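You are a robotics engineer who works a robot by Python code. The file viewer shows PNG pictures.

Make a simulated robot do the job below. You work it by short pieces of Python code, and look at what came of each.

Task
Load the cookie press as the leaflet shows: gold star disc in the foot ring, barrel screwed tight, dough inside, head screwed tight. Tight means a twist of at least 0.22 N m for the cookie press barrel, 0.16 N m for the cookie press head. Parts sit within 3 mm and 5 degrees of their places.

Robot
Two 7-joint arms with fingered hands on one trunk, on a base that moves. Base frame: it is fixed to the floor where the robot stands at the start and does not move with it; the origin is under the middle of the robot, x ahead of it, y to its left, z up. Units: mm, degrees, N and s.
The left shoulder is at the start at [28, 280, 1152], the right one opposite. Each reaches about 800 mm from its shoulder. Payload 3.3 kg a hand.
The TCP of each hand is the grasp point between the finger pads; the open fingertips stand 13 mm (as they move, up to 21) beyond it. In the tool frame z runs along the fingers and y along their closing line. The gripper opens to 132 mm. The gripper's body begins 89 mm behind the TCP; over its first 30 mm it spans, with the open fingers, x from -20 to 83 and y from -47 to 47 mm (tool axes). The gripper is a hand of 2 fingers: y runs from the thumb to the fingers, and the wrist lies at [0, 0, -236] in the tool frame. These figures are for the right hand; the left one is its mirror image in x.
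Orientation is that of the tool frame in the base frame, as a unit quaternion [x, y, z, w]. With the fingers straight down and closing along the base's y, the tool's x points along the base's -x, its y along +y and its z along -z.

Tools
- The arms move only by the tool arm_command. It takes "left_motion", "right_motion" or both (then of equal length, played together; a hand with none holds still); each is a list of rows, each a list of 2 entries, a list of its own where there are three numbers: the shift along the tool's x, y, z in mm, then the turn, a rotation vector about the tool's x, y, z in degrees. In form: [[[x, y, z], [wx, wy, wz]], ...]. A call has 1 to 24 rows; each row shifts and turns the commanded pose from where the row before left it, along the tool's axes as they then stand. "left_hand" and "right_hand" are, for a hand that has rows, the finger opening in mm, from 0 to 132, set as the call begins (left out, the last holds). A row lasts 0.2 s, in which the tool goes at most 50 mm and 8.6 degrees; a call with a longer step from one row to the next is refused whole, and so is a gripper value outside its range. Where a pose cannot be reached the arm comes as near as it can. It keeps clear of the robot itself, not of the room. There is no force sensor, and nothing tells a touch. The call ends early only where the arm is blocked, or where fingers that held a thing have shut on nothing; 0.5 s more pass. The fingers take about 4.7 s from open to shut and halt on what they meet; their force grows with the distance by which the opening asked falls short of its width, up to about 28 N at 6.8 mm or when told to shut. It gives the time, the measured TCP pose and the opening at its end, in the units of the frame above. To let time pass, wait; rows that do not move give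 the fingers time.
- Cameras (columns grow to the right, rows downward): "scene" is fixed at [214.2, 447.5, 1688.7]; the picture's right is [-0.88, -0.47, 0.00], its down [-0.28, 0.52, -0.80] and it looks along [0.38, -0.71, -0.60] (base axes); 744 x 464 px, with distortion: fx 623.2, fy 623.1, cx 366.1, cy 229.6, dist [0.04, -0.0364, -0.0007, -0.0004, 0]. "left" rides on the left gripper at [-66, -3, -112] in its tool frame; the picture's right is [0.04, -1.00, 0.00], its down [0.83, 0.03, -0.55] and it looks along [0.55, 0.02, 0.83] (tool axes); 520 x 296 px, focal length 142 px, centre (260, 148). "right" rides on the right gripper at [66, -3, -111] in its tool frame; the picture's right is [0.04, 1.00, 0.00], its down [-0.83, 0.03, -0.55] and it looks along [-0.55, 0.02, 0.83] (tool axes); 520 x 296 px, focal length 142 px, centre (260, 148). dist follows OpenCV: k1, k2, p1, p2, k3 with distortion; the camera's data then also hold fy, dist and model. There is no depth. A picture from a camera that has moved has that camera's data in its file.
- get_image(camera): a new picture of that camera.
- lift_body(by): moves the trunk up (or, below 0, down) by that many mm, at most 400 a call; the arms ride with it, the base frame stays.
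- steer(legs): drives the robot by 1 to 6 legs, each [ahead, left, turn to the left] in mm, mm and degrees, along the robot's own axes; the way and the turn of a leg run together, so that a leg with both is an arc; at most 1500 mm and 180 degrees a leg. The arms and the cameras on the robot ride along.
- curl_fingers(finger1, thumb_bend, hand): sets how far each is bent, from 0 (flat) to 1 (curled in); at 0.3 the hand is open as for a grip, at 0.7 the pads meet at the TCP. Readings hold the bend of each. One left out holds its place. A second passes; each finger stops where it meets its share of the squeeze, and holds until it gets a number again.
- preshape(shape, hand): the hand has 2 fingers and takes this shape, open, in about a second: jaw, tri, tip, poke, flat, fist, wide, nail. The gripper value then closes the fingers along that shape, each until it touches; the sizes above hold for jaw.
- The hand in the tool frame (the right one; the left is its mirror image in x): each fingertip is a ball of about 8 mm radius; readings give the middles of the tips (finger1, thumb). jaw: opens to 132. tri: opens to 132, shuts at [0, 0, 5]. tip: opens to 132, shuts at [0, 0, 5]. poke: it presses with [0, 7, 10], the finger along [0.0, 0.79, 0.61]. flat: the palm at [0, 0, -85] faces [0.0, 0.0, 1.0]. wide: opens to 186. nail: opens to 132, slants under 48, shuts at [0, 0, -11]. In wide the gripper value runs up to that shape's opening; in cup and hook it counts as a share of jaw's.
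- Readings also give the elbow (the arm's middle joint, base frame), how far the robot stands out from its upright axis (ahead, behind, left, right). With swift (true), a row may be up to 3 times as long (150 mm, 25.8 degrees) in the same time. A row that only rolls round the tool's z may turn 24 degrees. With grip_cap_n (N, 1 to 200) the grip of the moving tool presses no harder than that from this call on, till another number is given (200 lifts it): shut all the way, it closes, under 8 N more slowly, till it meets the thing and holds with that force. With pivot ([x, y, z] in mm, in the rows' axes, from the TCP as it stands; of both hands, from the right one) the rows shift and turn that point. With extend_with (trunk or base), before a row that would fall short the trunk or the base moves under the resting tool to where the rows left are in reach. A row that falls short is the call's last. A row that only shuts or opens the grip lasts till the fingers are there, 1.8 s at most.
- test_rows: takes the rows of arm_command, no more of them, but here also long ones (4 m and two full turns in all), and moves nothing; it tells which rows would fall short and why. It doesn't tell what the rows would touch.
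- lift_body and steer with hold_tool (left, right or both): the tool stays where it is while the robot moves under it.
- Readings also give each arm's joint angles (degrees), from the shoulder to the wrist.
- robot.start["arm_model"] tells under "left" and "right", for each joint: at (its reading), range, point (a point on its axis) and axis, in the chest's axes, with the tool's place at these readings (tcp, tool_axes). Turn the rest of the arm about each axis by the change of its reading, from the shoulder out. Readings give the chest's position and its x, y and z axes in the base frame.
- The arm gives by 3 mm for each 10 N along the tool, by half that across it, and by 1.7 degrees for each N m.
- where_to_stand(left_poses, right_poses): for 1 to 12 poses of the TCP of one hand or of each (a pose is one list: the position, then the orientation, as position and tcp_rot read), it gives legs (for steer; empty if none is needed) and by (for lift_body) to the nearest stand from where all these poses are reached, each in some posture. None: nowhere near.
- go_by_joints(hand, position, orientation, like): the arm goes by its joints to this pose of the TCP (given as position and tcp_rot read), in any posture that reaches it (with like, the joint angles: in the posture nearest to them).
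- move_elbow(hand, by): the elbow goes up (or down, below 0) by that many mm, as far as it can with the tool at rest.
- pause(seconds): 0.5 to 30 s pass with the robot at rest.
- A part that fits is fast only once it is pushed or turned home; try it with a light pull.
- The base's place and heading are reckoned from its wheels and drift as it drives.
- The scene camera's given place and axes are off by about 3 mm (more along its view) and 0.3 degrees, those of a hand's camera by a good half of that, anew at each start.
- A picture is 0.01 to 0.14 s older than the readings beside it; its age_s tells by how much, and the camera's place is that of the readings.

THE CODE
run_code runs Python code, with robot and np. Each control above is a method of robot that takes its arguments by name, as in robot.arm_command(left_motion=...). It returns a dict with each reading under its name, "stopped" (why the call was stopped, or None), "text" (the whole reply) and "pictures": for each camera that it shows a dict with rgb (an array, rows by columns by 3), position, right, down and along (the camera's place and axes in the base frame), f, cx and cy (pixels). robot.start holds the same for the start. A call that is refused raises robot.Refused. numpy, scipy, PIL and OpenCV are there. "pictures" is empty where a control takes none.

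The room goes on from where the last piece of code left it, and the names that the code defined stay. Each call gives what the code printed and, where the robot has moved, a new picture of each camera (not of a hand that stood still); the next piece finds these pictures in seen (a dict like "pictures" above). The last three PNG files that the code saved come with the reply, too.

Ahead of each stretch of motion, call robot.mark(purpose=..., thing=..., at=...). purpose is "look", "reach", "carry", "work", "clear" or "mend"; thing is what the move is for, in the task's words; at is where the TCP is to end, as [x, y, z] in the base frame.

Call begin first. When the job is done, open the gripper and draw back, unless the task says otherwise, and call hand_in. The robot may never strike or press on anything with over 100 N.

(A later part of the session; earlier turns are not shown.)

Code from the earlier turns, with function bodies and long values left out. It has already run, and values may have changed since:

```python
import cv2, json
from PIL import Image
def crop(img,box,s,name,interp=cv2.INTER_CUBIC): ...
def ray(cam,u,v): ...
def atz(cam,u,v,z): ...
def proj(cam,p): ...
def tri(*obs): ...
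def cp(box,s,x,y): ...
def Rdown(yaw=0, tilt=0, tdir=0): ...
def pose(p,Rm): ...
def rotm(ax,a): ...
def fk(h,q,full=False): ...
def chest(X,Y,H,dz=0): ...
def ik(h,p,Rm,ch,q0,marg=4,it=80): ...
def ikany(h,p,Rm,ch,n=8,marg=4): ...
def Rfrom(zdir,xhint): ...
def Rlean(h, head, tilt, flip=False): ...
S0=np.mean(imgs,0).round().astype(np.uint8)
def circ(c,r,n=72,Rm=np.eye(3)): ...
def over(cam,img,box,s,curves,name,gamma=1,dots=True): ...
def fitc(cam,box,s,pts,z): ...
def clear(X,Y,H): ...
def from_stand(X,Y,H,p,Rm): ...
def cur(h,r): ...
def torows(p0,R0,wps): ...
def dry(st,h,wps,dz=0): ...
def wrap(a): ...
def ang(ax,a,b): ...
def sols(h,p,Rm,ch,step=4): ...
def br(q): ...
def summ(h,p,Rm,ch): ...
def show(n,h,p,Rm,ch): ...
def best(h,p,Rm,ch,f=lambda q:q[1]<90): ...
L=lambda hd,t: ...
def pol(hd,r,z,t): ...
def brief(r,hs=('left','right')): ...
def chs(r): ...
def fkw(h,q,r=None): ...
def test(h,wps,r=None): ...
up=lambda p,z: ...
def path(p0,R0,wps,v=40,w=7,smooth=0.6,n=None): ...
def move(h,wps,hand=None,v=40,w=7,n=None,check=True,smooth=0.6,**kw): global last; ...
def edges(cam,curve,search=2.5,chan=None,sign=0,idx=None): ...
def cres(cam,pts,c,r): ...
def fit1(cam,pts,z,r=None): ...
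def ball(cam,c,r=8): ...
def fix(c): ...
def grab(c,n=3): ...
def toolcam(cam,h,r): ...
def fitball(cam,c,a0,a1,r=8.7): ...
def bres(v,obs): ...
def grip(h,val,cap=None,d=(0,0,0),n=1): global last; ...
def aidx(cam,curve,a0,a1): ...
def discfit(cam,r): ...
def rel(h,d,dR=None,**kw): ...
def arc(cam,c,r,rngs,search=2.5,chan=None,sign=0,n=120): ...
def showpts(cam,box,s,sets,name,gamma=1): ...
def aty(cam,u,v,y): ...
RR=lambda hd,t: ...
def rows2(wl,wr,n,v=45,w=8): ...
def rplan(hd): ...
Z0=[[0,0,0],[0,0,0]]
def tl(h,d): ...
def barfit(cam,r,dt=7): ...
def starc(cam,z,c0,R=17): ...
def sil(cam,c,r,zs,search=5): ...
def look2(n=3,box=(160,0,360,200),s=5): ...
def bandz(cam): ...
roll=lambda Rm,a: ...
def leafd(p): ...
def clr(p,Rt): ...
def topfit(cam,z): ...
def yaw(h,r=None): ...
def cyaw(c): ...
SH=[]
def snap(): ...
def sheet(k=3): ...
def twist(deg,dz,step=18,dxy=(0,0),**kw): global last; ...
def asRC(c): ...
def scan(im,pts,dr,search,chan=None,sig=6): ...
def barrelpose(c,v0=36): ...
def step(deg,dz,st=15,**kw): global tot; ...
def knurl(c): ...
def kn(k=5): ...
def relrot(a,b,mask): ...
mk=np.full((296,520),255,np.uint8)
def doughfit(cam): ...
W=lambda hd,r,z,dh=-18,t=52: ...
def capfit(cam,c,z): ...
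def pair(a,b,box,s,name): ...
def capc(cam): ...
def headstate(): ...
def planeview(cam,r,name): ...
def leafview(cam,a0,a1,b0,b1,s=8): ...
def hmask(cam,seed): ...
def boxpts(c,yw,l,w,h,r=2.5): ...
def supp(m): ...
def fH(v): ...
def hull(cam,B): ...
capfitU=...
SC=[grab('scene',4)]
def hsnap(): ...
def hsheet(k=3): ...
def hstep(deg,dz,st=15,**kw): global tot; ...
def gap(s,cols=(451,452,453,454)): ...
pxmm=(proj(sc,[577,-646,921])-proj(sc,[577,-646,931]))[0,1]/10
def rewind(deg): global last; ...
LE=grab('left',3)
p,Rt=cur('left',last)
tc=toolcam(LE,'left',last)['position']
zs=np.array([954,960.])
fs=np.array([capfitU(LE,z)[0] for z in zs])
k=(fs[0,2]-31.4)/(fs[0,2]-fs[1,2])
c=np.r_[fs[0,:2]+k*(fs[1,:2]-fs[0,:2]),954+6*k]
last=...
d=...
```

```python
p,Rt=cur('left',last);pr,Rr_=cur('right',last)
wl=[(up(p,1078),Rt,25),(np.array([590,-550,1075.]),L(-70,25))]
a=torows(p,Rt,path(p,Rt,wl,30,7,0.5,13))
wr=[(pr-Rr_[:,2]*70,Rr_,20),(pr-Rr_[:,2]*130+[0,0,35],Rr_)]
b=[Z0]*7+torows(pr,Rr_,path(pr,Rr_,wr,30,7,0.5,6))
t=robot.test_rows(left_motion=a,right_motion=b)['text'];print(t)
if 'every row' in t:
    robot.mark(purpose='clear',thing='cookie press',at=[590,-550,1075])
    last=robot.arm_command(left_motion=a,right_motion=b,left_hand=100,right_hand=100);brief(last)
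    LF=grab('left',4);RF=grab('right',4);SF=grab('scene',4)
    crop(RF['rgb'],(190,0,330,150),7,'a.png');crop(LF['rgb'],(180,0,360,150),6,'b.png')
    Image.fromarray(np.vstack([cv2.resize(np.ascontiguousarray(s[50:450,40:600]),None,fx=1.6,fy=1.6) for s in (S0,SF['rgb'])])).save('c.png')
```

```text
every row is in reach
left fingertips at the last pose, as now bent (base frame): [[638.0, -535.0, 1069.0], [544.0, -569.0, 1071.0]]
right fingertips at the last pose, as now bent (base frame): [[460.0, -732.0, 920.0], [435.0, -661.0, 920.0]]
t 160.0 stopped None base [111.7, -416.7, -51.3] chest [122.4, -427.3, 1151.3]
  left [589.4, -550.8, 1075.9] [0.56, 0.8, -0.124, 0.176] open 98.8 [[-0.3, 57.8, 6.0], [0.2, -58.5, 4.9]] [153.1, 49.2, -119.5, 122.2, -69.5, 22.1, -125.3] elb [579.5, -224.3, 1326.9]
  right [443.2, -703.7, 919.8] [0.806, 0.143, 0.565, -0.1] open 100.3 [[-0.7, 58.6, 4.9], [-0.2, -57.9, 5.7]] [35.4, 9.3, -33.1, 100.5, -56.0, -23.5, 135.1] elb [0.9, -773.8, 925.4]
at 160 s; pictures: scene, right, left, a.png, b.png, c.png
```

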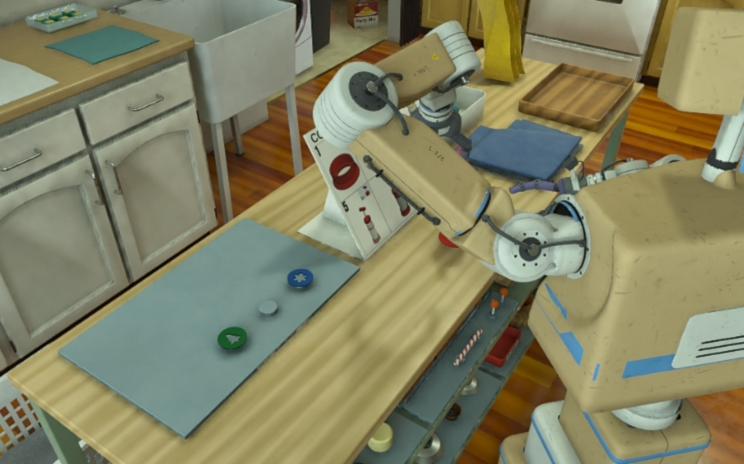

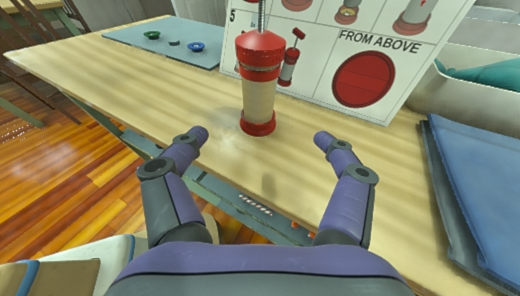

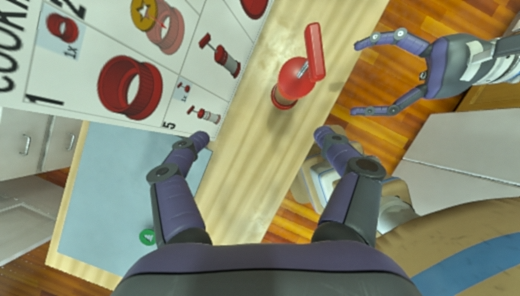

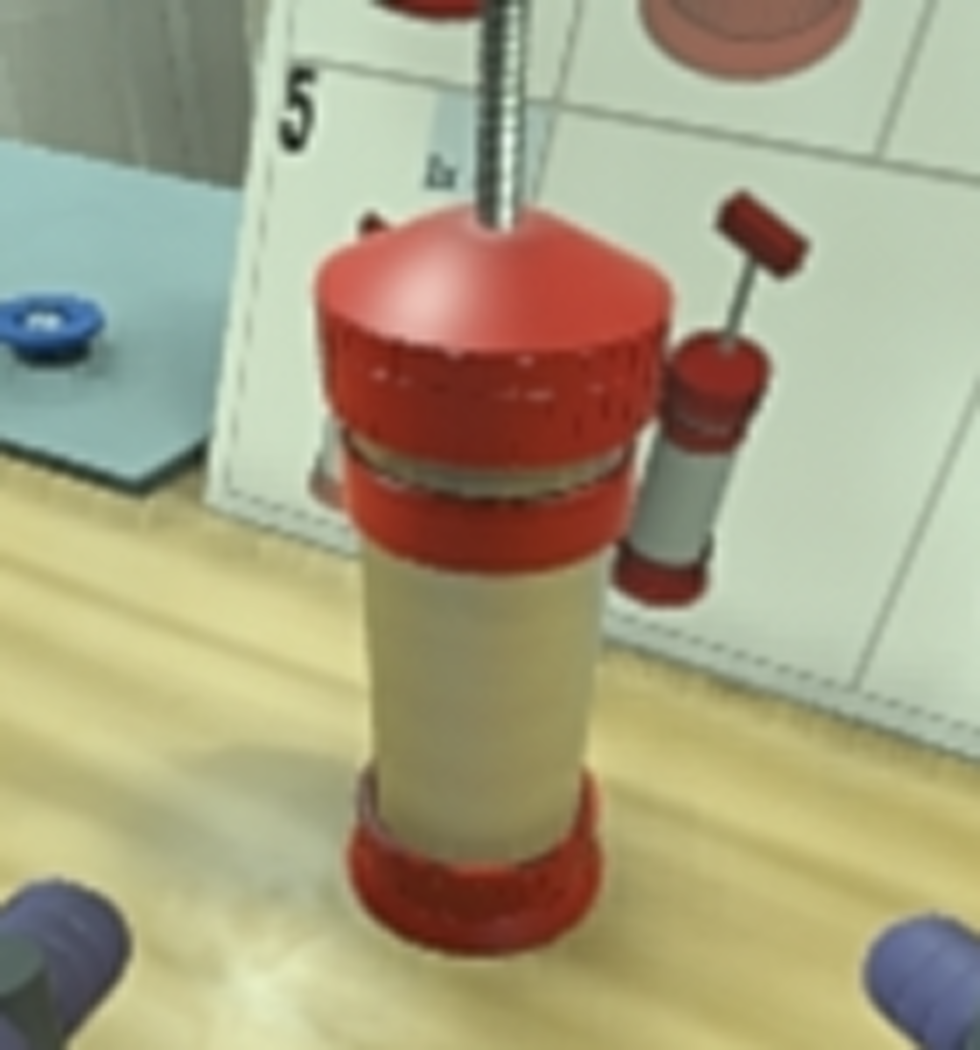

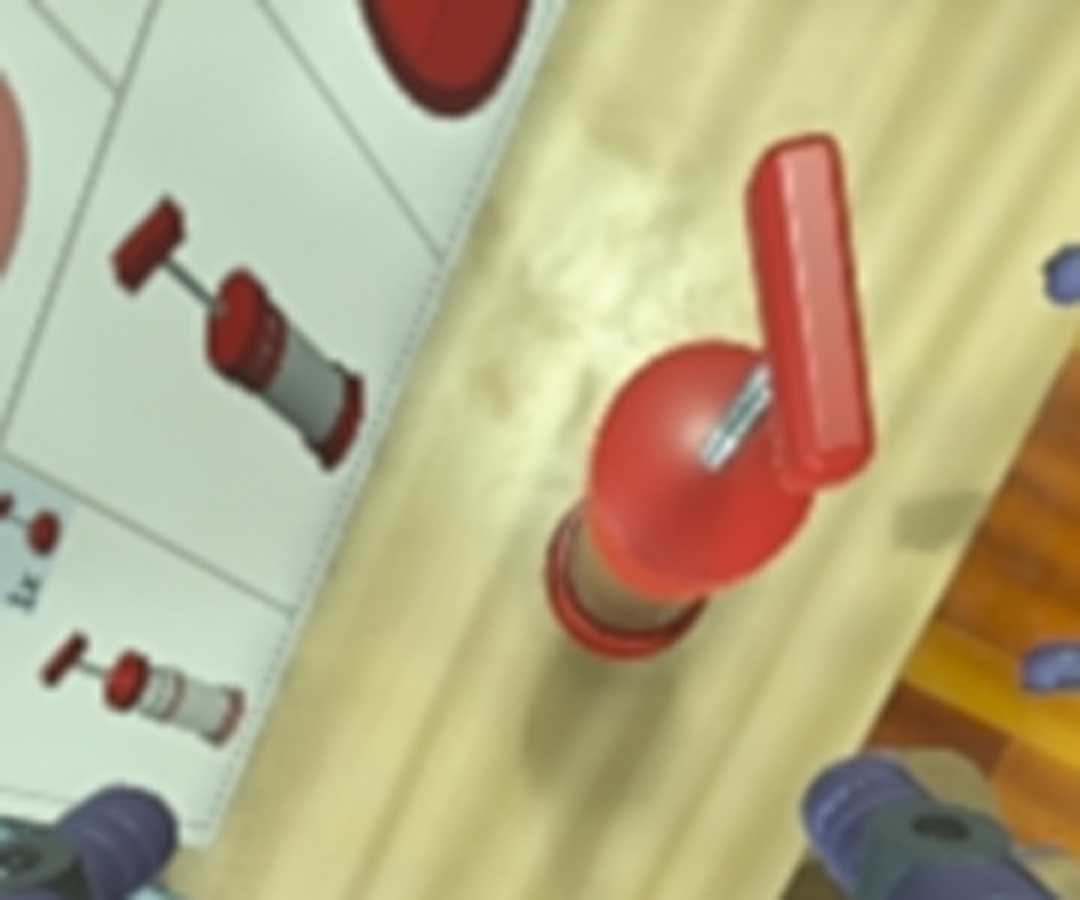

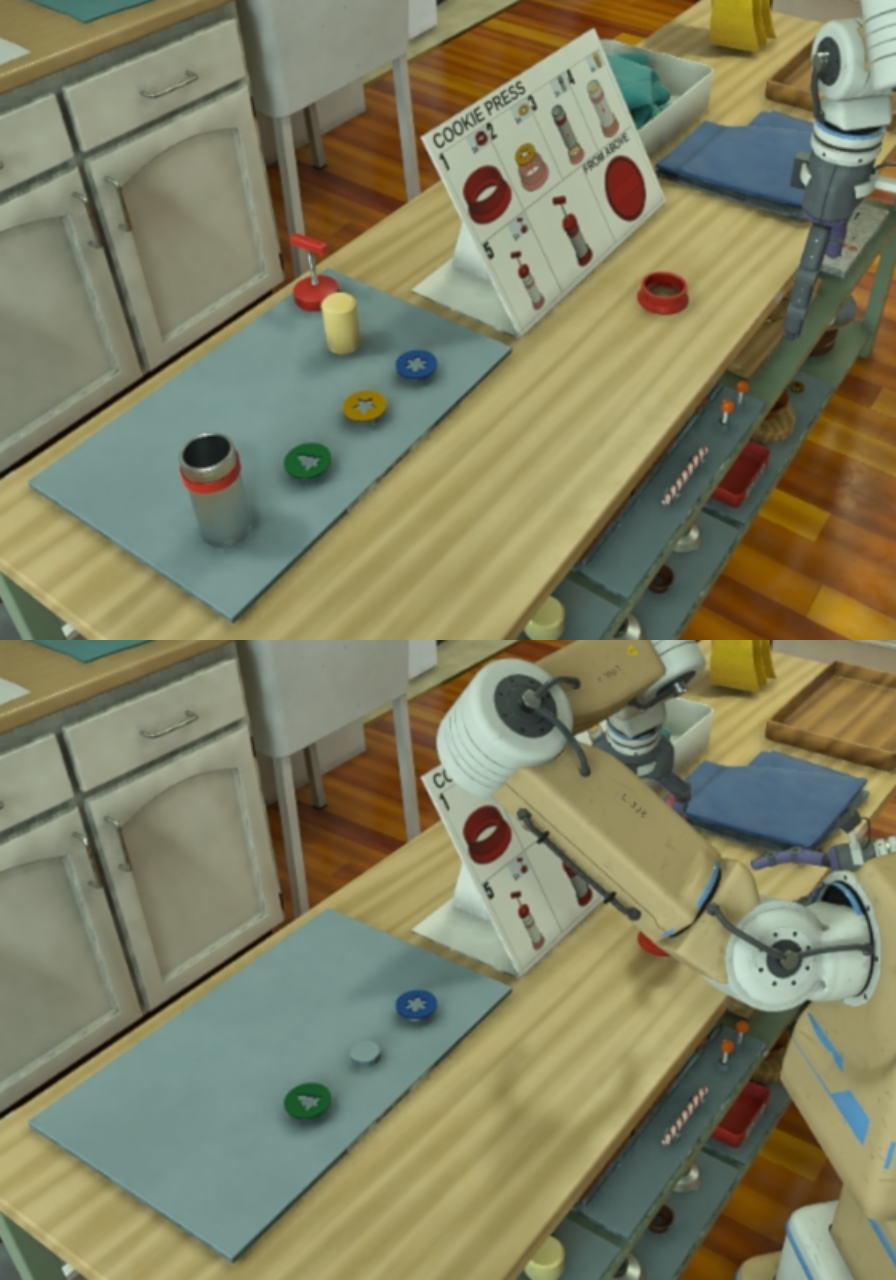

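Request:
hand_in()

```text
Handed in.
```

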